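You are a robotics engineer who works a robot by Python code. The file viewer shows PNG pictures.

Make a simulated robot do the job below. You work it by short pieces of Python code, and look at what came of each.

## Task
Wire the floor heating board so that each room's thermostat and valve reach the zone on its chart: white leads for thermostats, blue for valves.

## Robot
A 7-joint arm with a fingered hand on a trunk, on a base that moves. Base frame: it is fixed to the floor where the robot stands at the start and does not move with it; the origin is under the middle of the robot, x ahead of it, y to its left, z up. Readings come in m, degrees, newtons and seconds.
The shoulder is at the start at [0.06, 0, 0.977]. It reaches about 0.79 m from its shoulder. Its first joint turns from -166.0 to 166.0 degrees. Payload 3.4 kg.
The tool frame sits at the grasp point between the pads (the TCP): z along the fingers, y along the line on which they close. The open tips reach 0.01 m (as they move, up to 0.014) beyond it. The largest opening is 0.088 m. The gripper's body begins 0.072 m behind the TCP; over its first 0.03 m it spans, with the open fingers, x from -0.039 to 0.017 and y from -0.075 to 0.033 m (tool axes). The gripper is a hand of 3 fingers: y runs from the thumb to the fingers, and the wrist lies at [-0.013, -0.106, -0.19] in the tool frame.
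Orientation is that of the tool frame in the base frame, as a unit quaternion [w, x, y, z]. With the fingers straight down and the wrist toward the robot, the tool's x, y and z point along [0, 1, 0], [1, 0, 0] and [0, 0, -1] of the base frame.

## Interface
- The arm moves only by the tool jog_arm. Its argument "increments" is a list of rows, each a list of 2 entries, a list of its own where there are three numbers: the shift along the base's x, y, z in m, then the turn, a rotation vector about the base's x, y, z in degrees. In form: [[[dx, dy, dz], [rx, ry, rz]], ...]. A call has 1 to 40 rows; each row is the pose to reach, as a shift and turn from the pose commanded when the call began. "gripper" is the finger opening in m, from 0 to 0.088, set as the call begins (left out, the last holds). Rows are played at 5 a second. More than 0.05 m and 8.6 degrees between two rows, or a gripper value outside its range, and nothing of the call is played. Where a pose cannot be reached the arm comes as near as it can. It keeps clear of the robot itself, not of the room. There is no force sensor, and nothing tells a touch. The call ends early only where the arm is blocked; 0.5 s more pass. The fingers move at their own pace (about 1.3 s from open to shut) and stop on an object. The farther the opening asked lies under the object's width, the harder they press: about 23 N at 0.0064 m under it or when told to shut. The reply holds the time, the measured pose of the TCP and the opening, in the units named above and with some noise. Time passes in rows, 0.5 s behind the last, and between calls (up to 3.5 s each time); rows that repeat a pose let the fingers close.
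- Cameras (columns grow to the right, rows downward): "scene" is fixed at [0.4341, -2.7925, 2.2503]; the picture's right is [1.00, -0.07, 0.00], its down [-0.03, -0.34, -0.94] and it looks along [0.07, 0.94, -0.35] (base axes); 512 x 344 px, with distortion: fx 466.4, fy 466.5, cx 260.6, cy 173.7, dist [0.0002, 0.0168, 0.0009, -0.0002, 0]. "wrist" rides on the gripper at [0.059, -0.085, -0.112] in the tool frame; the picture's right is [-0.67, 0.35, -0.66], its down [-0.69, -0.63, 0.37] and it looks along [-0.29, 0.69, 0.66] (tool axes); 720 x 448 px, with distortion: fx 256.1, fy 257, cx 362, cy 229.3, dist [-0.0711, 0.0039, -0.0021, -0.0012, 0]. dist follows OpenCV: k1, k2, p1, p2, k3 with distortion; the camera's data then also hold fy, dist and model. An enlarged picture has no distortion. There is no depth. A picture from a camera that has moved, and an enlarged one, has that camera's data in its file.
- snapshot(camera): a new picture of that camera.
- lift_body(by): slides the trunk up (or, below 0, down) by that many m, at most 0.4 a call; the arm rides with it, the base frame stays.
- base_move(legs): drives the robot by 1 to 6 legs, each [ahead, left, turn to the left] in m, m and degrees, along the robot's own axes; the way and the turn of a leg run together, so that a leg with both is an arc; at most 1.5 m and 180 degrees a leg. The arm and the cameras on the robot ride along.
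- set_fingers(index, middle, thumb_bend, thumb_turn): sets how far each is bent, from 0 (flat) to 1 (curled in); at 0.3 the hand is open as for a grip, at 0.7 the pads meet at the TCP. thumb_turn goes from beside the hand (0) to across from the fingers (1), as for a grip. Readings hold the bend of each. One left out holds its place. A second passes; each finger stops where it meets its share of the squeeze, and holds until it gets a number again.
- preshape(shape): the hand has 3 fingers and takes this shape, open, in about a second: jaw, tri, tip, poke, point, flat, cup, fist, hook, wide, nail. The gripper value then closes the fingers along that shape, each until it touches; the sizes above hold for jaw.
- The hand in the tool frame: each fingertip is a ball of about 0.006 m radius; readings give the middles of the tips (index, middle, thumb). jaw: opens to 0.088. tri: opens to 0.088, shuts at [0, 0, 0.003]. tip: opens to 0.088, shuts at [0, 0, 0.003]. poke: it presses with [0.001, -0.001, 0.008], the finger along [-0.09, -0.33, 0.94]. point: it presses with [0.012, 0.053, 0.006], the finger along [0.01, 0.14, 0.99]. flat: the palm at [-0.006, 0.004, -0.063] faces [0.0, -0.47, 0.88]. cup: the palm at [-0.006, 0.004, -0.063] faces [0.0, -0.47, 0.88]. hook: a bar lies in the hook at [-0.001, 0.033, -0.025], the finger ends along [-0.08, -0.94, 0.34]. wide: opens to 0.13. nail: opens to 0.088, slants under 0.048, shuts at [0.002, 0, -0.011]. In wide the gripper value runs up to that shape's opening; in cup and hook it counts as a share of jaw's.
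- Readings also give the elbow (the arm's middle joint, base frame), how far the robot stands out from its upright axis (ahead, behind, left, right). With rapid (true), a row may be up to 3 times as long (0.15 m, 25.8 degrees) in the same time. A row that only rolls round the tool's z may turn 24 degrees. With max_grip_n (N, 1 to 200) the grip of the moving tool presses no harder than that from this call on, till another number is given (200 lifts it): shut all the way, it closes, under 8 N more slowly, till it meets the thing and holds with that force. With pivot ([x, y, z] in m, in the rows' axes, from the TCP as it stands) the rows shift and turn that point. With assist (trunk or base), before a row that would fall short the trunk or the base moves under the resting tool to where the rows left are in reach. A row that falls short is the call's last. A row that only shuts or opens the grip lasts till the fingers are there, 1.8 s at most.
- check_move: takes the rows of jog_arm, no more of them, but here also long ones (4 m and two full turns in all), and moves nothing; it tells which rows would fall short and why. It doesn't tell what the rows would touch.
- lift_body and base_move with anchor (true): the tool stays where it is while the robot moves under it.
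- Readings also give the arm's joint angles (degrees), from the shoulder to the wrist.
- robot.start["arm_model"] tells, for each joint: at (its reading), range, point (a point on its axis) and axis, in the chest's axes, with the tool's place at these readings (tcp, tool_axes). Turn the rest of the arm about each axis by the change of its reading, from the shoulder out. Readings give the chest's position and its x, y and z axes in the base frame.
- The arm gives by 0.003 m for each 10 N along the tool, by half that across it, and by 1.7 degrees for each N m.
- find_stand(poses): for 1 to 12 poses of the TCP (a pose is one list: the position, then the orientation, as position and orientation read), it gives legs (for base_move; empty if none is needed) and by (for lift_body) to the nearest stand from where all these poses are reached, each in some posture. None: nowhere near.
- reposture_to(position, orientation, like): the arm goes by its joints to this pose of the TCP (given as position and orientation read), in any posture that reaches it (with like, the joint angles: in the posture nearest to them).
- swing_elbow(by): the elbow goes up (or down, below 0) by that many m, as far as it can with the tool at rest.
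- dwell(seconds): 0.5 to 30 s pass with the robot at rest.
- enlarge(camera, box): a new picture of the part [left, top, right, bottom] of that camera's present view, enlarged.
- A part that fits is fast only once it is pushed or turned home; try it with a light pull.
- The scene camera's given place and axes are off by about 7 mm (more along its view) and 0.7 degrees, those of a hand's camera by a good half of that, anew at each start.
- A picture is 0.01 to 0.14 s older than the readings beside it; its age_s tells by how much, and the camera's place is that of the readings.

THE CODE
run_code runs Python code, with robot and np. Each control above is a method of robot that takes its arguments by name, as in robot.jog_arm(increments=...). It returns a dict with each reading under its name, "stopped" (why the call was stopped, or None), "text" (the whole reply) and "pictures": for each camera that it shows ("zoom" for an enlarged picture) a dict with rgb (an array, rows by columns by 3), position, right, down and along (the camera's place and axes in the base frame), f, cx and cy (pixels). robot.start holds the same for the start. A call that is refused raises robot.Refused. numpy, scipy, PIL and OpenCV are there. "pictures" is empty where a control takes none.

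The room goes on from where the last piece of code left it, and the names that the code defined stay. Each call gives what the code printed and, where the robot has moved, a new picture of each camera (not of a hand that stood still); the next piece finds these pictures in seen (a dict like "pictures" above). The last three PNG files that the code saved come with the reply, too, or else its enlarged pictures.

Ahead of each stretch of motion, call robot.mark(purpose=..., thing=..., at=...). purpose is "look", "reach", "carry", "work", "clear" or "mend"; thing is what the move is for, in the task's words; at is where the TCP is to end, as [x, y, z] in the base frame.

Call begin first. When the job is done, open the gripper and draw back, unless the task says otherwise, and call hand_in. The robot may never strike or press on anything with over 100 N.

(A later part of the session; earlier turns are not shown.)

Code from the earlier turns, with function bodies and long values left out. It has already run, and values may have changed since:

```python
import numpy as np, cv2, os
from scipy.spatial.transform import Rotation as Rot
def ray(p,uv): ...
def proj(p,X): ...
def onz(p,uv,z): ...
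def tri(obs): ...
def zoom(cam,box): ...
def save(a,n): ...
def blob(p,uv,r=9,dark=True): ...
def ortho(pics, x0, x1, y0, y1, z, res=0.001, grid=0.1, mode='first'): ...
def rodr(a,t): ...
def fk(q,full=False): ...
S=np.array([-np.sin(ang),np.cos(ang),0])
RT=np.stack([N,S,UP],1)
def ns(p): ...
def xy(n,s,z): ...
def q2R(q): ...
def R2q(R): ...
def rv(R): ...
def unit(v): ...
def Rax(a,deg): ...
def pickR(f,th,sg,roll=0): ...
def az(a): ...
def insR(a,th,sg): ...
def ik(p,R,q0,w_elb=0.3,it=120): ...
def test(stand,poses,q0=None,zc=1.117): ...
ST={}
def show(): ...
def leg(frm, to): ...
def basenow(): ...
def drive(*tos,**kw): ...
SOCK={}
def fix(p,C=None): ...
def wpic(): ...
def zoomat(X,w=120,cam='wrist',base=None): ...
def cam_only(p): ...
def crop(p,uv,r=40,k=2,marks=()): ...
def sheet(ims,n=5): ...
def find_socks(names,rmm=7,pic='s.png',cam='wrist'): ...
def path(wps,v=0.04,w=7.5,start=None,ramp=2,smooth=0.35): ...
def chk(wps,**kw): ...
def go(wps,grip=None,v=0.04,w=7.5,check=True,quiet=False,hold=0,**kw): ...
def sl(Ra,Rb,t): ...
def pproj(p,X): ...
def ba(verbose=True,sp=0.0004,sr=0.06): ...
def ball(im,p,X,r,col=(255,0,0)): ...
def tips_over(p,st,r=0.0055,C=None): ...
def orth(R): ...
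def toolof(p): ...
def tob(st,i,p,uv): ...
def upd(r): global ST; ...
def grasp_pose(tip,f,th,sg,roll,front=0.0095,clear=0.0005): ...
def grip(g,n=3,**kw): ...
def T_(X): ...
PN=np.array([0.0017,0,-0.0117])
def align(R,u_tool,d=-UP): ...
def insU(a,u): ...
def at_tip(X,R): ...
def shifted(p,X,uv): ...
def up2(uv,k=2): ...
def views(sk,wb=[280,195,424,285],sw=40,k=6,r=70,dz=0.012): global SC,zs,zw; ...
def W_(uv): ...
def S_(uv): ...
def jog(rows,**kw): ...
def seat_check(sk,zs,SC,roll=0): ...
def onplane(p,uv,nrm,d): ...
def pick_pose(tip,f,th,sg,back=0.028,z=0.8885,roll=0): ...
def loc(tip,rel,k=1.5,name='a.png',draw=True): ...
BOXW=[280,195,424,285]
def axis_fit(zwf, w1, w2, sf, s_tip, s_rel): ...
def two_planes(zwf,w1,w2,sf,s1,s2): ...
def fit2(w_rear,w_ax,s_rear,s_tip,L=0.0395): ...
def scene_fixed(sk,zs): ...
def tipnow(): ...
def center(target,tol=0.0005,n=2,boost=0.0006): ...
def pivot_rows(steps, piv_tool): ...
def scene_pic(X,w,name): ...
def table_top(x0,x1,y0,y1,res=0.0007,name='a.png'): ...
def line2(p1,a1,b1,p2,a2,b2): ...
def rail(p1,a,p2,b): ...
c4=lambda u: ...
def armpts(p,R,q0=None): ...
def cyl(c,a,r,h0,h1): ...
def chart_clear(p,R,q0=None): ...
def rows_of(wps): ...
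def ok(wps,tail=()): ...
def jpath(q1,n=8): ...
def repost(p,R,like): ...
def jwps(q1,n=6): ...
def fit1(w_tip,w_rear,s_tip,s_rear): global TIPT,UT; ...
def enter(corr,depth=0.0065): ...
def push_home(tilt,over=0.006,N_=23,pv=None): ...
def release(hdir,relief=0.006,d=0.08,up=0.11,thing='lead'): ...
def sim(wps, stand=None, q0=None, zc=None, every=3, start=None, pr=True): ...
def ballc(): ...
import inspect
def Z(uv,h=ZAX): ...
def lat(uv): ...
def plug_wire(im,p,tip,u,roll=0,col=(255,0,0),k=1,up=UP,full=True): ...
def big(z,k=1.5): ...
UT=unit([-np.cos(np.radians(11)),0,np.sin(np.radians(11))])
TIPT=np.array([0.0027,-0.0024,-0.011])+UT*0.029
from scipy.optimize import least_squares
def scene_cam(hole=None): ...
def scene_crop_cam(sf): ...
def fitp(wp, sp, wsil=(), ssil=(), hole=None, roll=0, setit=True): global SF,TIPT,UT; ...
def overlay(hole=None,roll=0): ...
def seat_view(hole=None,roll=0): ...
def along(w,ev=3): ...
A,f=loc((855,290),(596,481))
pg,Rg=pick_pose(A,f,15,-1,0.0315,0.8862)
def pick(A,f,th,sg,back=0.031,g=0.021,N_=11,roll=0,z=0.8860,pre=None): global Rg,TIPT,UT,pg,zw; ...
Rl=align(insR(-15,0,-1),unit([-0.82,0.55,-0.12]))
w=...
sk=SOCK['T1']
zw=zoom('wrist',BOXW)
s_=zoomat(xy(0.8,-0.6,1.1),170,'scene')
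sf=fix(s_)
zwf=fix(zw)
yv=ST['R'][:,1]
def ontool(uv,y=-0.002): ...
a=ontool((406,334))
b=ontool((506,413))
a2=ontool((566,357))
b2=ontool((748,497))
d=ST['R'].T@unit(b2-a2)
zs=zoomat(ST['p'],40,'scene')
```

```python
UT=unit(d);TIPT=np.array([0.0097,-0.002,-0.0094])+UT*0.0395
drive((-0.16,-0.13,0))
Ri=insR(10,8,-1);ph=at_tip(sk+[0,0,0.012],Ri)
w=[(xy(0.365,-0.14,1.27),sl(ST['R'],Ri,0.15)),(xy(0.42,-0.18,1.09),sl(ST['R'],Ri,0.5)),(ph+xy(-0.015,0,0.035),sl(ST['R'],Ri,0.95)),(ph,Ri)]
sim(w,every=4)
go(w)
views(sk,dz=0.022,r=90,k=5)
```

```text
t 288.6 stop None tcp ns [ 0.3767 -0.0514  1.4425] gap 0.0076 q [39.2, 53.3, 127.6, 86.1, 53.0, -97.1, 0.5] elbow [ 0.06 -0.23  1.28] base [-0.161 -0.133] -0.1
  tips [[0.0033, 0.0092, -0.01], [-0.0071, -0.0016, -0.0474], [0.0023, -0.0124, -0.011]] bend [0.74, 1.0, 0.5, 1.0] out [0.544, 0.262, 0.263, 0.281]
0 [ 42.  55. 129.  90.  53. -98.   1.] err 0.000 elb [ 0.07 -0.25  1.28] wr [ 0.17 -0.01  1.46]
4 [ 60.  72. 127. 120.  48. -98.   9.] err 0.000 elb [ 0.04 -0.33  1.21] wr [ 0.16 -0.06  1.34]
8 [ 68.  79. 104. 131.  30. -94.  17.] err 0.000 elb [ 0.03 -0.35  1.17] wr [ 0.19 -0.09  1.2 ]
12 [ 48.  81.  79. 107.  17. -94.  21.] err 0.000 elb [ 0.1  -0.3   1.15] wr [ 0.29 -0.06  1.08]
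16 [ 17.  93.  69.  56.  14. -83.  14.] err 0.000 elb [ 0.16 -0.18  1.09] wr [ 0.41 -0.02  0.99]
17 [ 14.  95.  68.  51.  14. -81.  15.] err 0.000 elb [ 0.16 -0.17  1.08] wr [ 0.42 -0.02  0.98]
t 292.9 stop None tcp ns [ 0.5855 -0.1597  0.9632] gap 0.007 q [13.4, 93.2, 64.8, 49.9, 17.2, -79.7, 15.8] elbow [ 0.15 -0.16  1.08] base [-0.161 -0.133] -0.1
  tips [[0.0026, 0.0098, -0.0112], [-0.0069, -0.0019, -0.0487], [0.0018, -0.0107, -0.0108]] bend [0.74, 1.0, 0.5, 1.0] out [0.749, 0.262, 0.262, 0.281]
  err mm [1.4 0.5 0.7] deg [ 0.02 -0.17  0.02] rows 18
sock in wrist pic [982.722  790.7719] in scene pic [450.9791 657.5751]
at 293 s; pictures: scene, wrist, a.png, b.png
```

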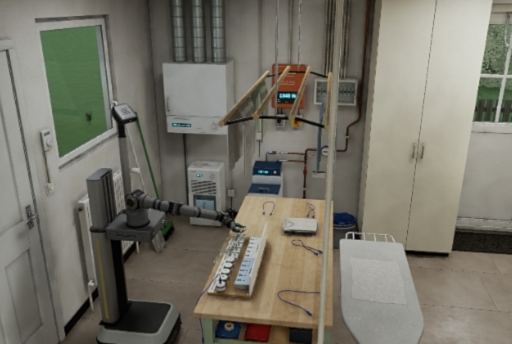

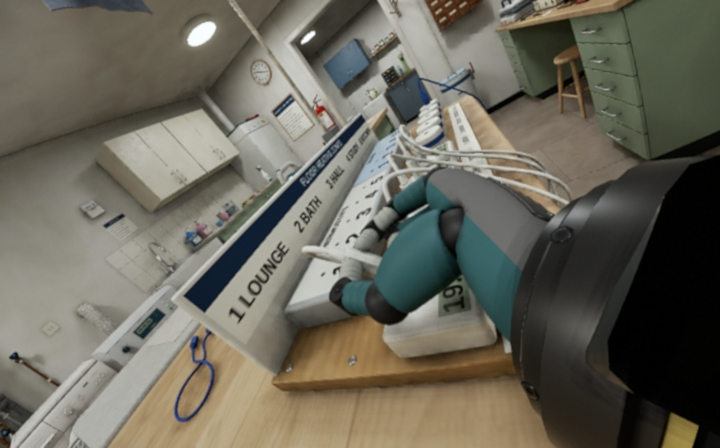

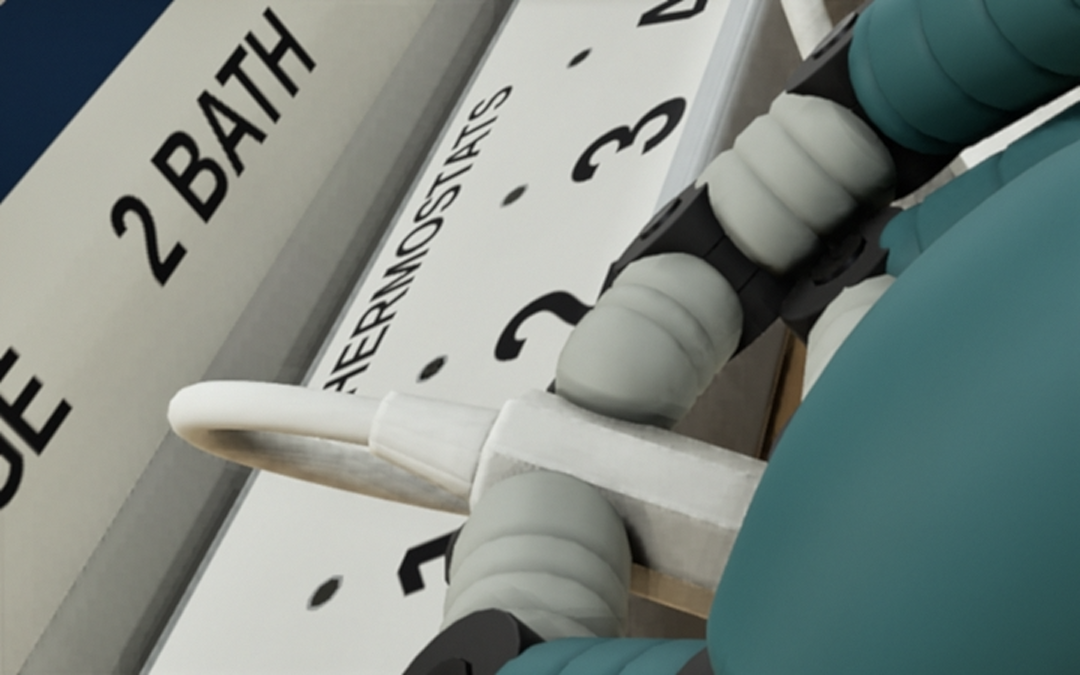

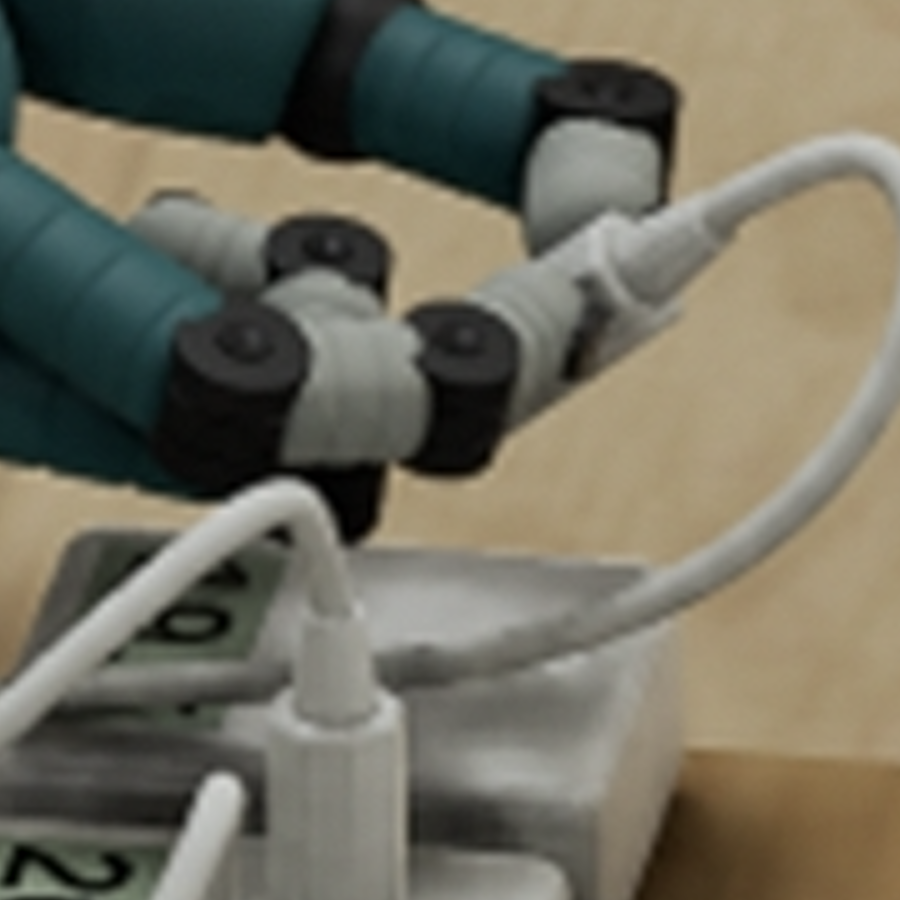

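```python
def theta_now(e1,e2):
    zwf=fix(zw);ST['p'],ST['R']=toolof(zw);yv=ST['R'][:,1]
    a,b=[onplane(zwf,W_(e),yv,ST['p']@yv-0.002) for e in(e1,e2)];d=ST['R'].T@unit(b-a);return np.degrees(np.arctan2(d[2],abs(d[0]))).round(1)
print(theta_now((555,393),(765,462)),ST['trunk travel left (down, up)'])
robot.mark(purpose='mend',thing='white plug swung round in the pinch',at=ST['p'].tolist())
r=upd(robot.set_fingers(middle=0.87));show();print(r['text'])
views(sk,dz=0.030,r=110,k=4)
```

```text
-40.1 [-0.585, 0.005]
t 293.9 stop None tcp ns [ 0.5856 -0.1599  0.9632] gap 0.0051 q [13.5, 93.2, 64.9, 49.9, 17.3, -79.7, 15.8] elbow [ 0.15 -0.16  1.08] base [-0.161 -0.133] -0.1
  tips [[0.0026, 0.0098, -0.0112], [-0.0068, -0.0052, -0.0412], [0.0014, -0.012, -0.0109]] bend [0.74, 0.95, 0.5, 1.0] out [0.749, 0.262, 0.262, 0.281]
time_s: 293.9
position: [0.5381, -0.2812, 0.9612]
orientation: [0.124, 0.74, -0.145, 0.645]
finger_gap: 0.0051
shape: fingers
bend: [0.74, 0.95, 0.5, 1.0]
fingertips: [[0.0026, 0.0098, -0.0112], [-0.0068, -0.0052, -0.0412], [0.0014, -0.012, -0.0109]]
joint angles: [13.5, 93.2, 64.9, 49.9, 17.3, -79.7, 15.8]
elbow: [0.1166, -0.1893, 1.0812]
trunk travel left (down, up): [-0.585, 0.005]
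robot x, y, heading: [-0.1857, -0.0956, -12.3]
stands out: [0.749, 0.262, 0.262, 0.281]
chest position: [-0.1856, -0.091, 1.1097]
chest axes: [[0.9765, -0.2155, -0.0002], [0.2155, 0.9765, -0.0006], [0.0003, 0.0005, 1.0]]
sock in wrist pic [984.0736 792.2905] in scene pic [440.5984 665.6274]
at 294 s; pictures: scene, wrist, a.png, b.png
```

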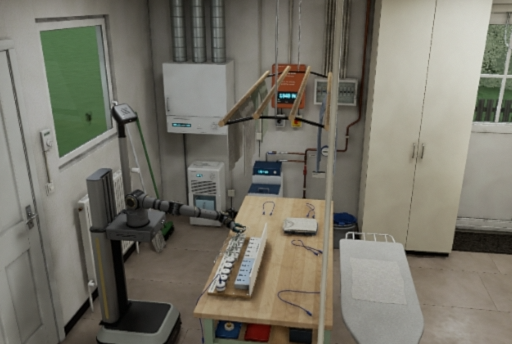

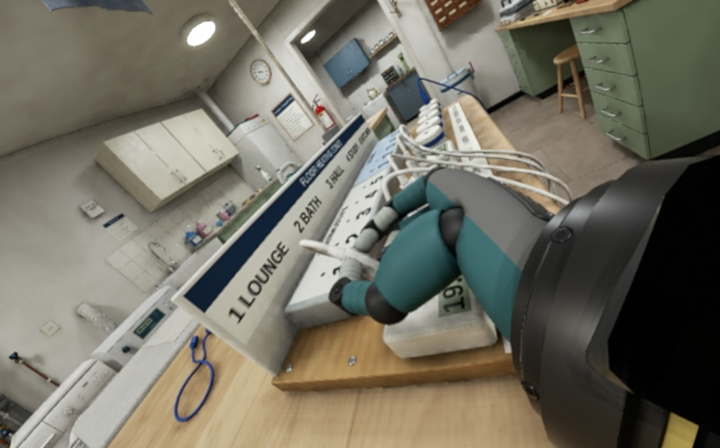

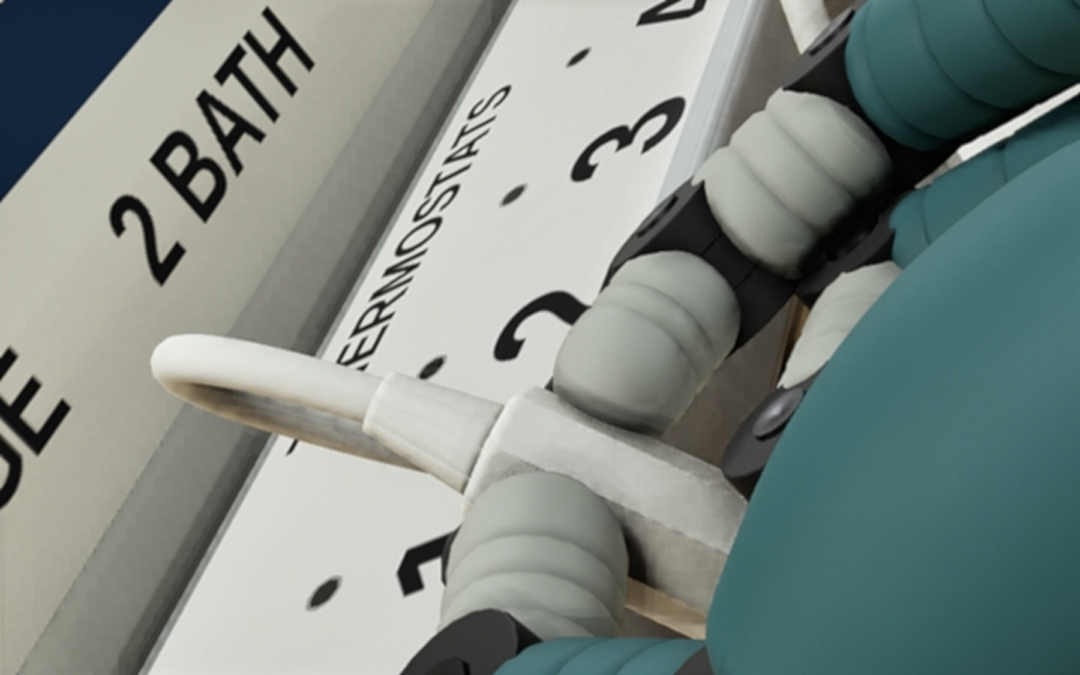

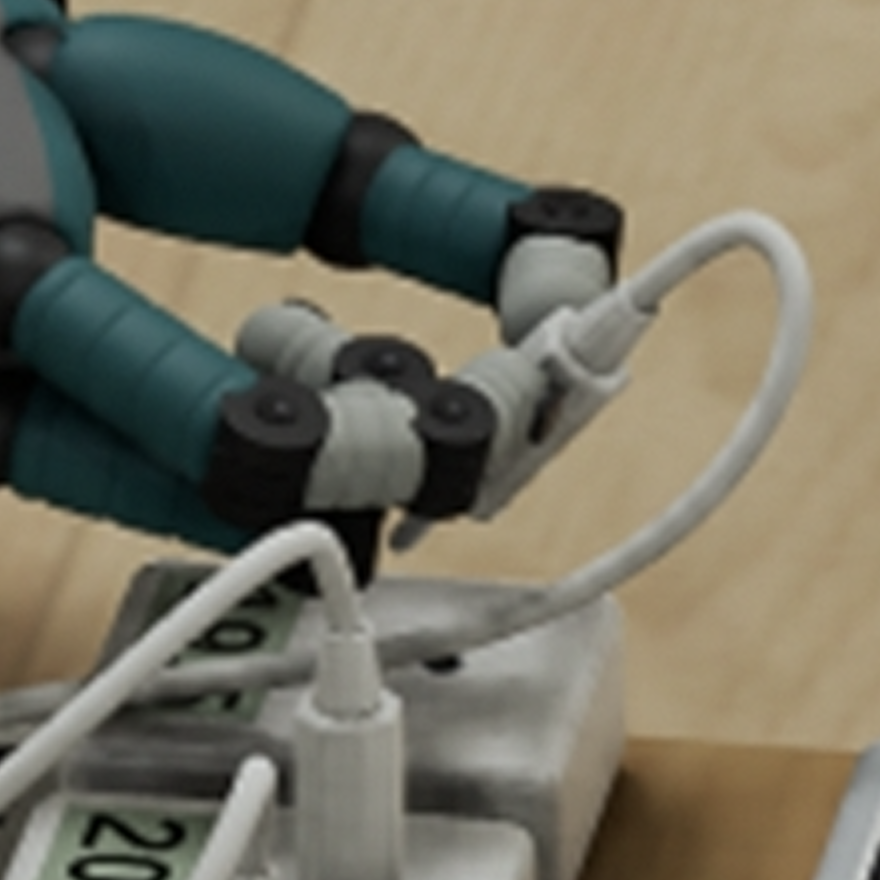

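```python
r=upd(robot.set_fingers(middle=0.75));show()
views(sk,dz=0.030,r=110,k=4)
```

```text
t 295.8 stop None tcp ns [ 0.5856 -0.1599  0.9632] gap 0.005 q [13.5, 93.2, 64.9, 49.9, 17.3, -79.7, 15.8] elbow [ 0.15 -0.16  1.08] base [-0.161 -0.133] -0.1
  tips [[0.0035, 0.0076, -0.011], [-0.0064, -0.0027, -0.0318], [0.0027, -0.012, -0.0112]] bend [0.74, 0.88, 0.5, 1.0] out [0.749, 0.262, 0.262, 0.281]
sock in wrist pic [983.9887 792.2018] in scene pic [440.5984 665.6274]
at 296 s; pictures: scene, wrist, a.png, b.png
```

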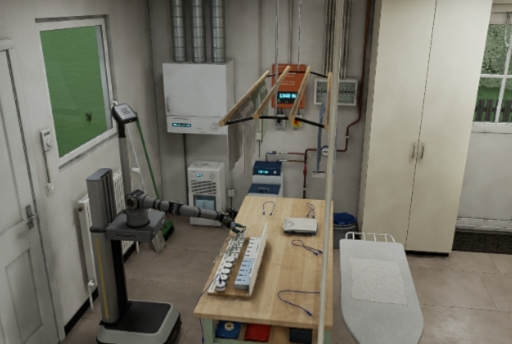

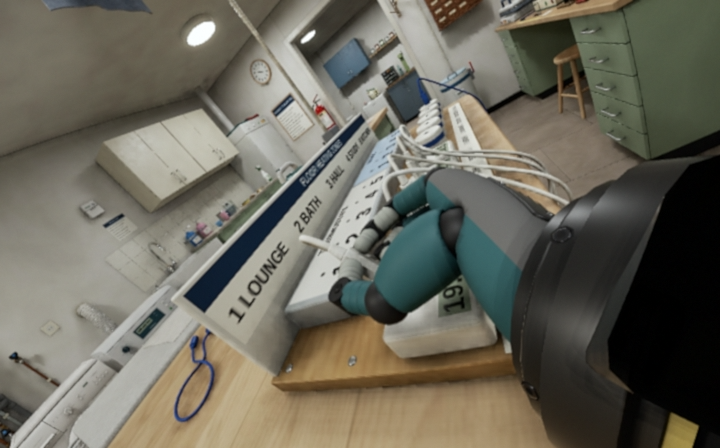

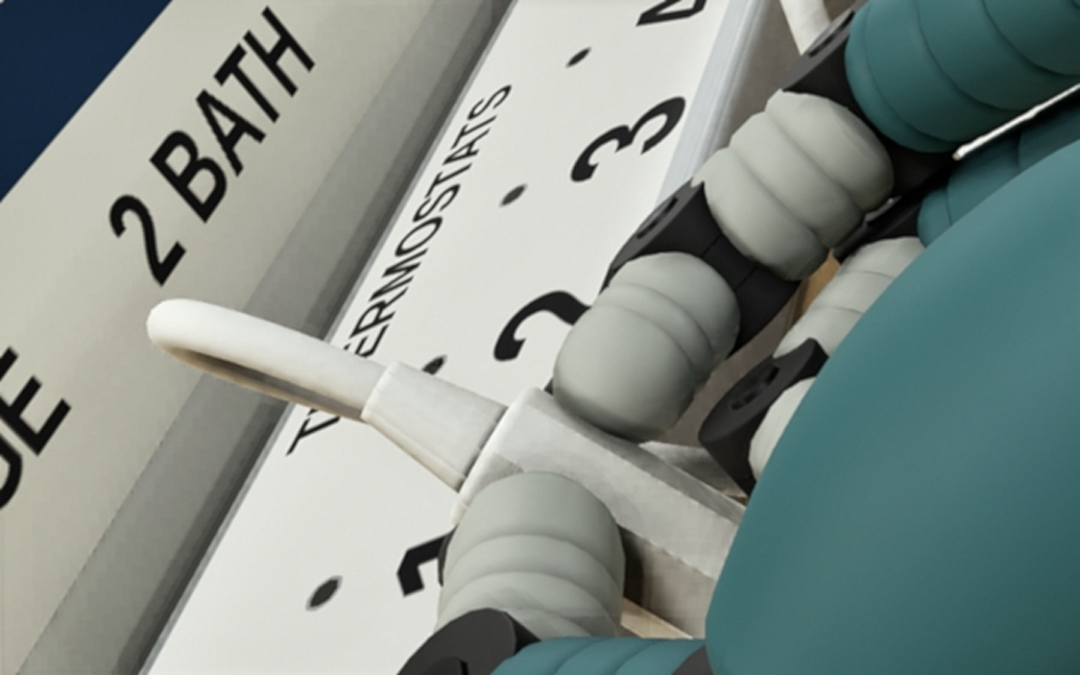

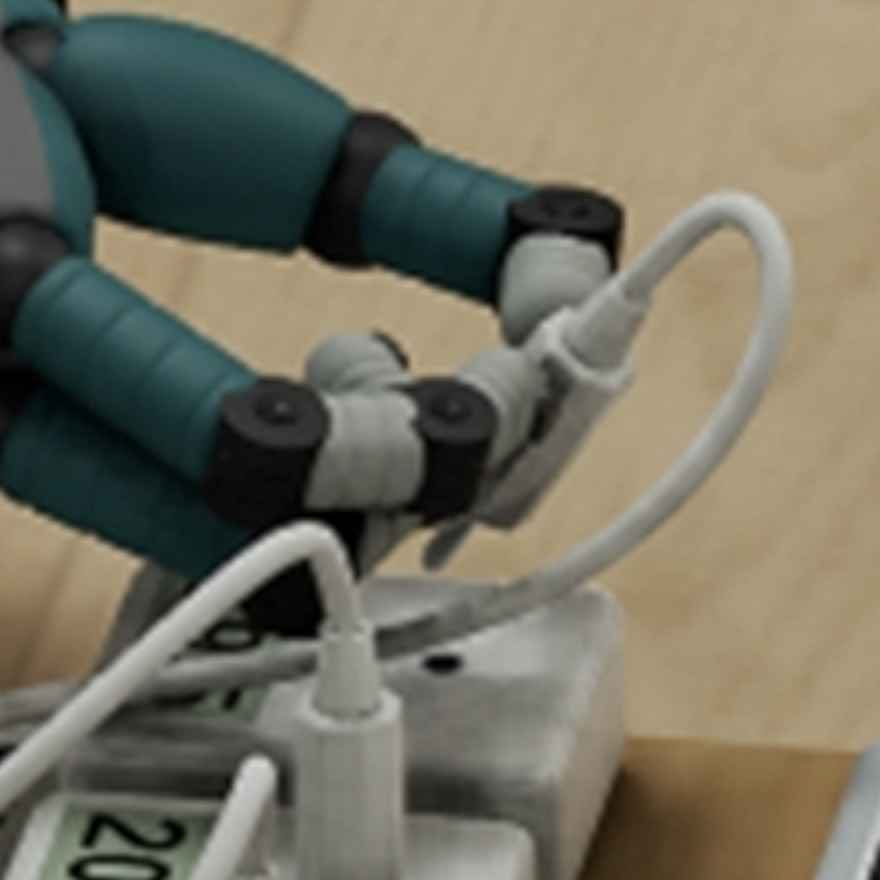

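```python
UT=unit([-0.9,0,-0.43]);TIPT=np.array([0.003,-0.002,-0.007])+UT*0.0315
T,u=fitp(dict(rel=(376,392),rear=(482,448)),dict(rel=(633,298),rear=(586,360),ball=(437,557)),wsil=[[(560,400),(742,503)]],hole=(441,663))
s2=scene_pic(xy(0.53,-0.19,0.93),45,'c.png')
```

```text
res [-0.   1.5  1.7  2.2 -0.1 -2.8  0.5 -4.5  0.4 -0.3  0.1  0.8 -0.8  0.9]
u ns [-0.5337  0.1246 -0.8364] u tool [-0.9037 -0.0281 -0.4271] th -25.3 tip tool [-29.4  -1.2 -19.1] tip-sock [-1.1  0.1 12.8] sd [0.18 0.37 0.19]
at 296 s; pictures: a.png, b.png, c.png
```

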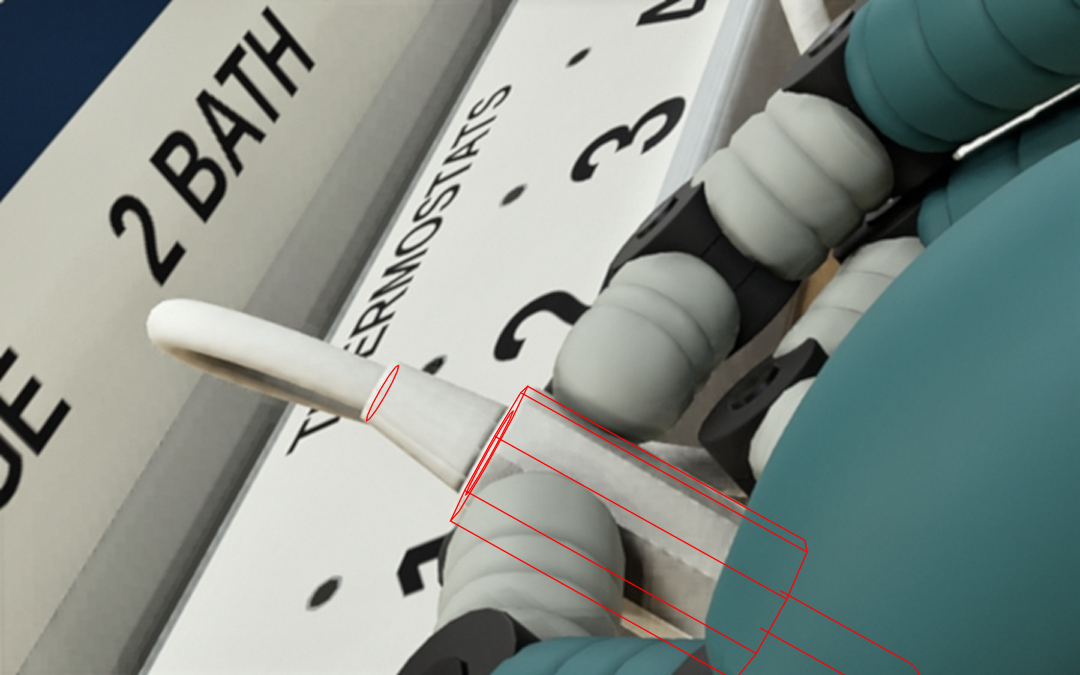

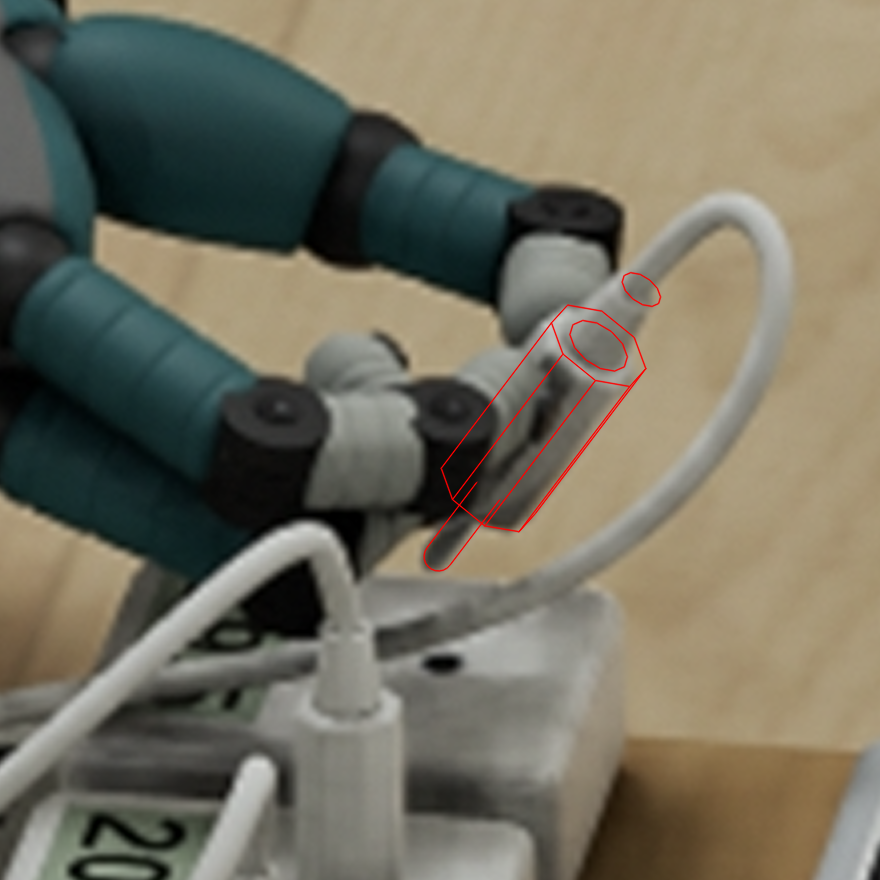

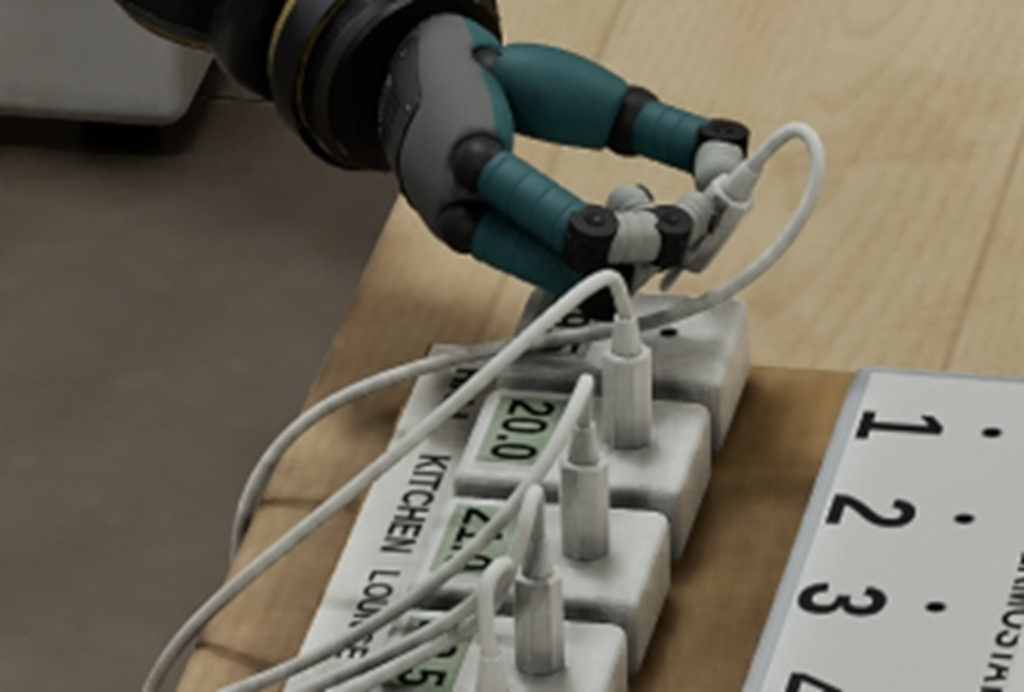

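```python
zwf=fix(zw)
for k_,uv in dict(ZT1=(324,592),ZT2=(432,368),ZT3=(513,195),ZT4=(579,58)).items(): print(k_,((proj(zwf,SOCK[k_])[0]+0.5)*1.5-0.5).round(1),uv)
im=crop(zs,SC[0]+np.array([25,5]),55,9);save(im,'a.png')
im=big(zw,3)[650:1350,650:1600];save(im,'b.png')
```

```text
ZT1 [332.7 600.8] (324, 592)
ZT2 [437.5 375.7] (432, 368)
ZT3 [518.4 202. ] (513, 195)
ZT4 [582.6  63.8] (579, 58)
at 296 s; pictures: a.png, b.png
```

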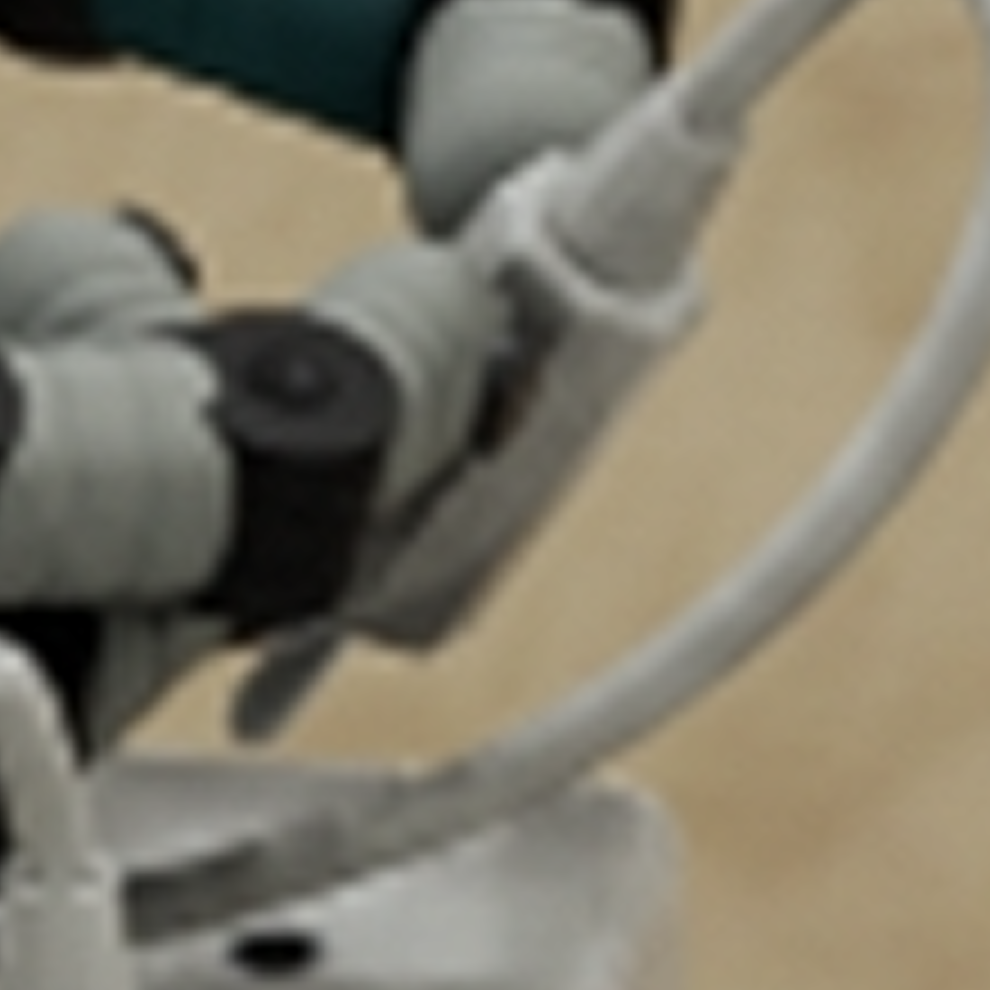

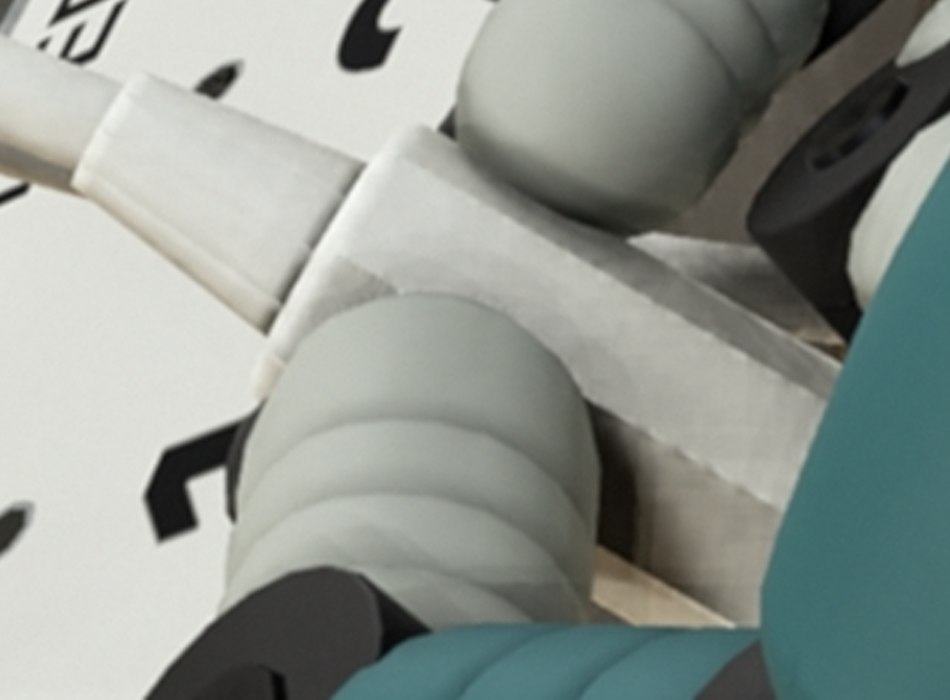

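```python
def auto_holes(p,names=None,rmm=6,pr=False):
    # dark blobs near the predicted places of empty holes
    out={};g=p['rgb'].astype(float).mean(2);H,W=g.shape
    for k_ in (names or [k for k in SOCK if k not in FULL]):
        X=SOCK[k_];dep=(X-p['position'])@p['along']
        if dep<0.05: continue
        u,v=proj(p,X)[0];r=int(rmm*1e-3*p['f']/dep)+2
        if not(r<u<W-r-1 and r<v<H-r-1): continue
        x0,y0=int(u)-r,int(v)-r;w=g[y0:y0+2*r+1,x0:x0+2*r+1];bg=np.percentile(w,75);lo=w.min()
        if lo>0.62*bg: continue
        m=(w<(bg+lo)/2).astype(np.uint8);n,lab,st,cen=cv2.connectedComponentsWithStats(m);best=None
        R_=(0.0022 if 'T' in k_ else 0.0033)*p['f']/dep;d=unit(X-p['position']);Aexp=np.pi*R_**2*abs(d[2])/(d@p['along'])
        for i in range(1,n):
            x,y,ww,hh,a=st[i]
            if x==0 or y==0 or x+ww==w.shape[1] or y+hh==w.shape[0] or not 0.55<a/Aexp<1.6: continue
            c=cen[i]+[x0,y0];e=np.linalg.norm(c-[u,v])
            if best is None or e<best[0]: best=(e,c,a/Aexp)
        if best: 
            out[k_]=best[1]
            if pr: print(k_,(best[1]-[u,v]).round(1),round(best[2],2))
    return out
FULL={'T2','T3','T4','T5','V5'}
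def wcal(obs,st_=0.0015,sr=0.08,pr=True):
    # obs: list of (picture, name, pixel), all from one hand pose; gives the shift to add to reported places
    def res(x):
        out=list(x[:3]/st_)+list(x[3:]/np.radians(sr))
        for p,k_,uv in obs:
            o,d=ray(p,uv);d=Rot.from_rotvec(x[3:]).apply(d);v=SOCK[k_]-o-x[:3];out+=list((v-d*(v@d))/0.0002)
        return np.array(out)
    r=least_squares(res,np.zeros(6),x_scale=1e-3);x=r.x
    P=ST['p'];o=obs[0][0]['position'];d=x[:3]+np.cross(x[3:],P-o);J=np.hstack([np.eye(3),-np.array([np.cross(P-o,e) for e in np.eye(3)]).T]);cov=J@np.linalg.inv(r.jac.T@r.jac)@J.T
    if pr: print('wcal',[o_[1] for o_ in obs],'shift',(ns(d)*1e3).round(2),'sd',(np.sqrt(np.diag(RT.T@cov@RT))*1e3).round(2),'rot',np.degrees(x[3:]).round(2),'rms mm',round(float(np.sqrt(np.mean(r.fun[6:]**2))*0.2),2))
    return d
def holes_now(extra=True):
    w0=fix(wpic());obs=[];todo=[]
    for k_ in SOCK:
        if k_ in FULL: continue
        X=SOCK[k_];dep=(X-w0['position'])@w0['along'];u,v=proj(w0,X)[0]
        if dep>0.05 and 15<u<705 and 15<v<433 and np.linalg.norm(X-w0['position'])<0.45 and unit(X-w0['position'])@w0['along']>0.55: todo.append((k_,u,v))
    while todo:
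        k_,u,v=todo[0];x0=int(np.clip(u-72,0,576));y0=int(np.clip(v-45,0,358));z=fix(zoom('wrist',[x0,y0,x0+144,y0+90]))
        ins=[t for t in todo if x0+8<t[1]<x0+136 and y0+8<t[2]<y0+82 or t[0]==k_];todo=[t for t in todo if t not in ins]
        obs+=[(z,n_,uv) for n_,uv in auto_holes(z,[t[0] for t in ins]).items()]
    return obs
ob=holes_now();WO=wcal(ob)
for z_,k_,uv in ob: print(k_,(uv-proj(z_,SOCK[k_])[0]).round(1))
```

```text
wcal ['V1', 'ZT1', 'ZT2', 'ZV1', 'ZT4', 'ZT5', 'ZT3'] shift [ 0.27 -0.17 -1.78] sd [0.41 0.37 0.29] rot [-0.02 -0.    0.02] rms mm 0.11
V1 [-1.4 -5.5]
ZT1 [-6.1 -5.5]
ZT2 [-2.7 -6.8]
ZV1 [-1.6 -4.2]
ZT4 [-2.9 -4.7]
ZT5 [-2.5 -4.4]
ZT3 [-3.4 -4.8]
at 296 s; pictures: 681_zoom.png, 682_zoom.png, 683_zoom.png
```

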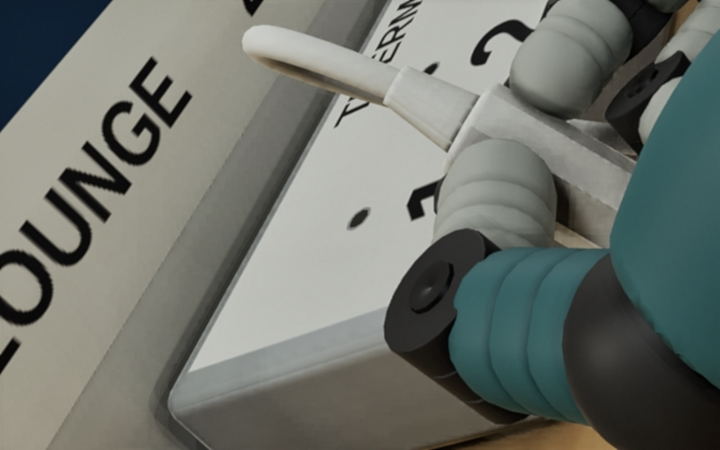

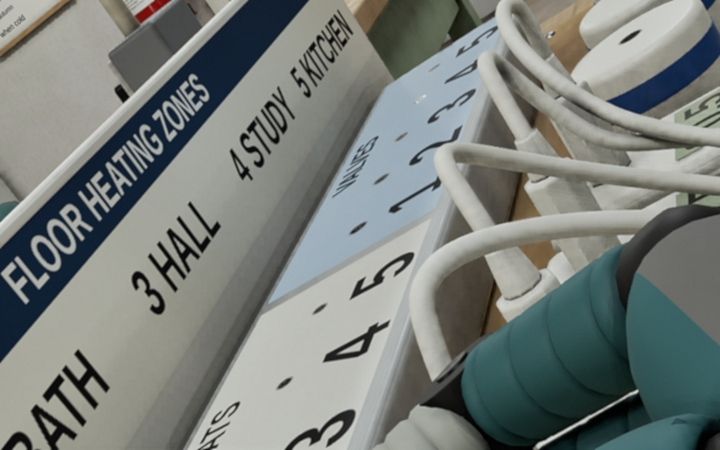

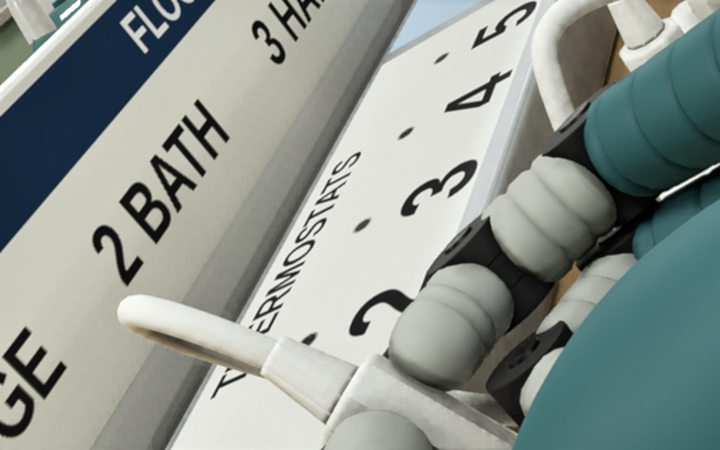

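```python
_fix0=fix;_toolof0=toolof
def fix(p,C=None):
    q=_fix0(p,C)
    if p['position'][2]<2: q['position']=q['position']+WO
    return q
src=inspect.getsource(_toolof0)
def toolof(p):
    a,b=_toolof0(p);return (a+(0 if 'fix(' in src else WO),b)
def recal():
    global WO
    ob=holes_now()
    if len(ob)>=2: WO=WO+wcal(ob);ST['p'],ST['R']=toolof(wpic())
    print('WO',(ns(WO)*1e3).round(2),len(ob))
T,u=fitp(dict(rel=(379,391),rear=(483,448)),dict(rel=(632,299),rear=(588,356),ball=(436,557)),wsil=[[(560,400),(742,503)]],hole=(441,663))
print('ball-sock',(ns(T-u*0.0017-sk)*1e3).round(1))
```

```text
res [ 0.   0.2  0.9  1.6 -0.1 -1.8  0.2 -2.2  0.4  0.4 -0.1  0.3 -0.3  0.7]
u ns [-0.5332  0.1318 -0.8356] u tool [-0.9031 -0.0352 -0.428 ] th -25.4 tip tool [-28.7  -2.4 -20.3] tip-sock [-1.7  1.3 11.8] sd [0.18 0.37 0.19]
ball-sock [-0.8  1.1 13.2]
at 296 s; pictures: a.png, b.png
```

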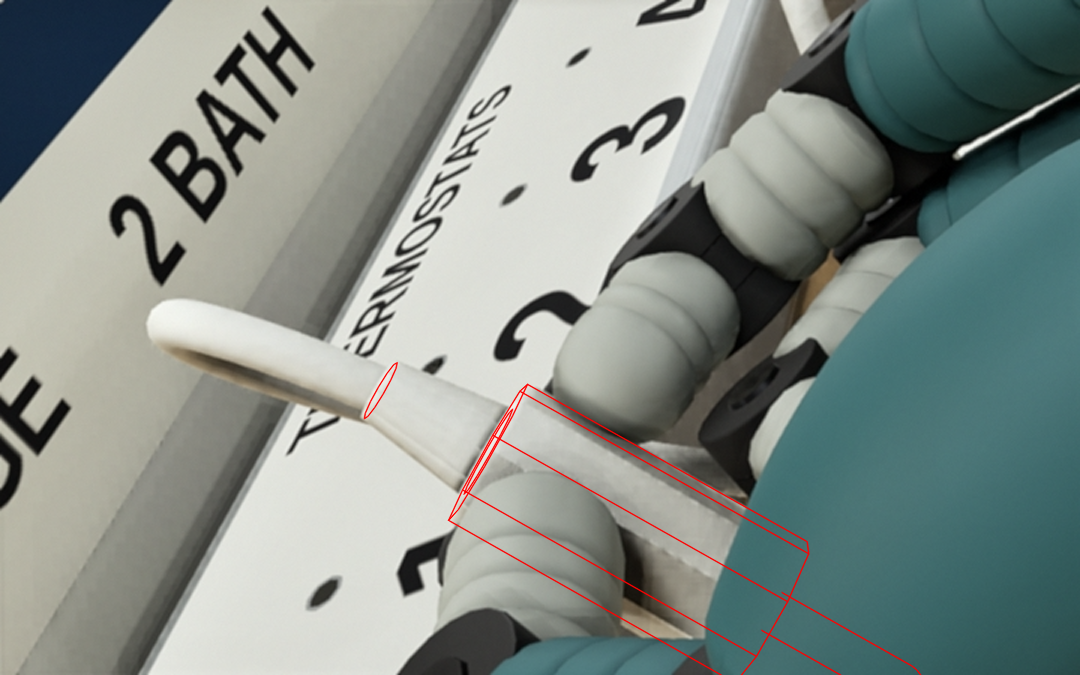

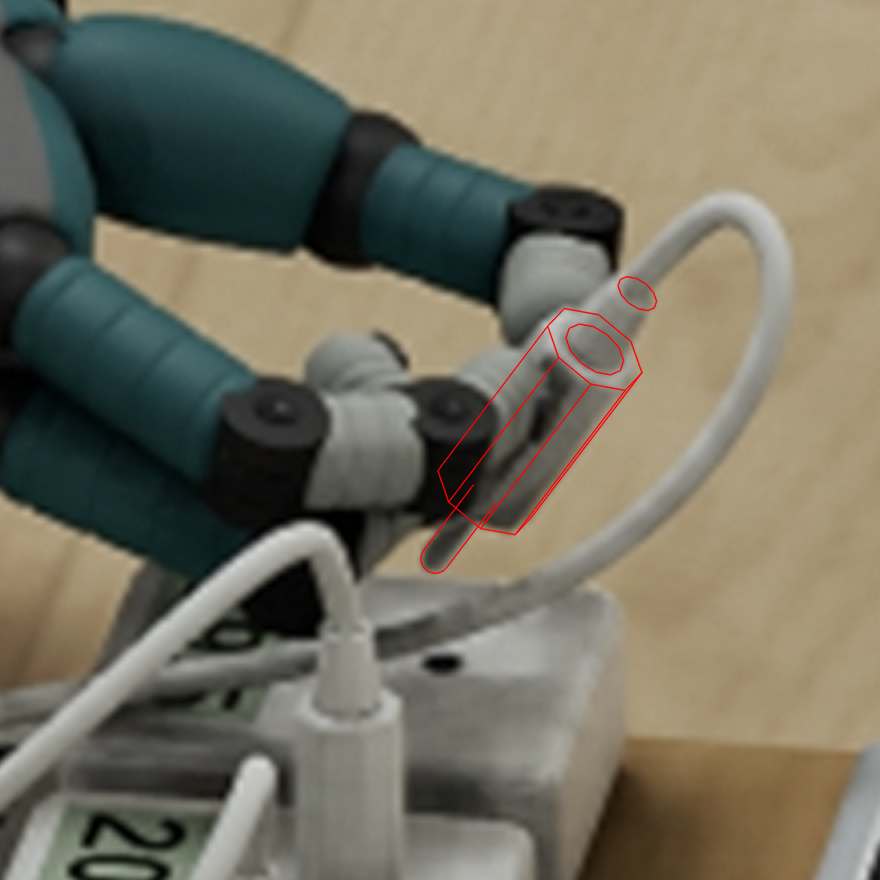

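```python
robot.mark(purpose='work',thing='white plug into the HALL thermostat',at=(sk+[0,0,0.02]).tolist())
TIPT=TIPT+ST['R'].T@xy(0.0003,-0.0002,0)
d=sk+xy(-0.0002,0,0.0028)-ballc()
jog([d*[1,1,0.55],d]);print('ball-sock',(ns(ballc()-sk)*1e3).round(1))
def overlay(hole=None,roll=0,dz=0.022,r=90,k=5):
    views(sk,dz=dz,r=r,k=k);ST['p'],ST['R']=toolof(zw);T=tipnow();u=ST['R']@UT;sf=scene_cam(hole)
    print('tip-sock',(ns(T-sk)*1e3).round(1),'u',ns(u))
    save(plug_wire(big(zw),fix(zw),T,u,roll,k=1.5),'a.png');im=crop(zs,*SC)
    save(np.hstack([im[:,200:750],plug_wire(im.copy(),scene_crop_cam(sf),T,u,roll)[:,200:750]]),'b.png')
overlay((451.5,654.5))
```

```text
t 296.7 stop None tcp ns [ 0.5859 -0.1609  0.9512] gap 0.0051 q [12.6, 94.4, 64.3, 48.0, 16.9, -78.9, 16.5] elbow [ 0.16 -0.16  1.08] base [-0.161 -0.133] -0.1
  tips [[0.0035, 0.0076, -0.011], [-0.0079, -0.002, -0.0269], [0.0027, -0.012, -0.0112]] bend [0.74, 0.85, 0.5, 1.0] out [0.749, 0.262, 0.262, 0.281]
ball-sock [-0.5  0.   3. ]
sock in wrist pic [912.3021 708.7194] in scene pic [450.9791 657.5751]
tip-sock [-1.4  0.2  1.6] u [-0.5328  0.1313 -0.836 ]
at 297 s; pictures: scene, wrist, a.png, b.png
```

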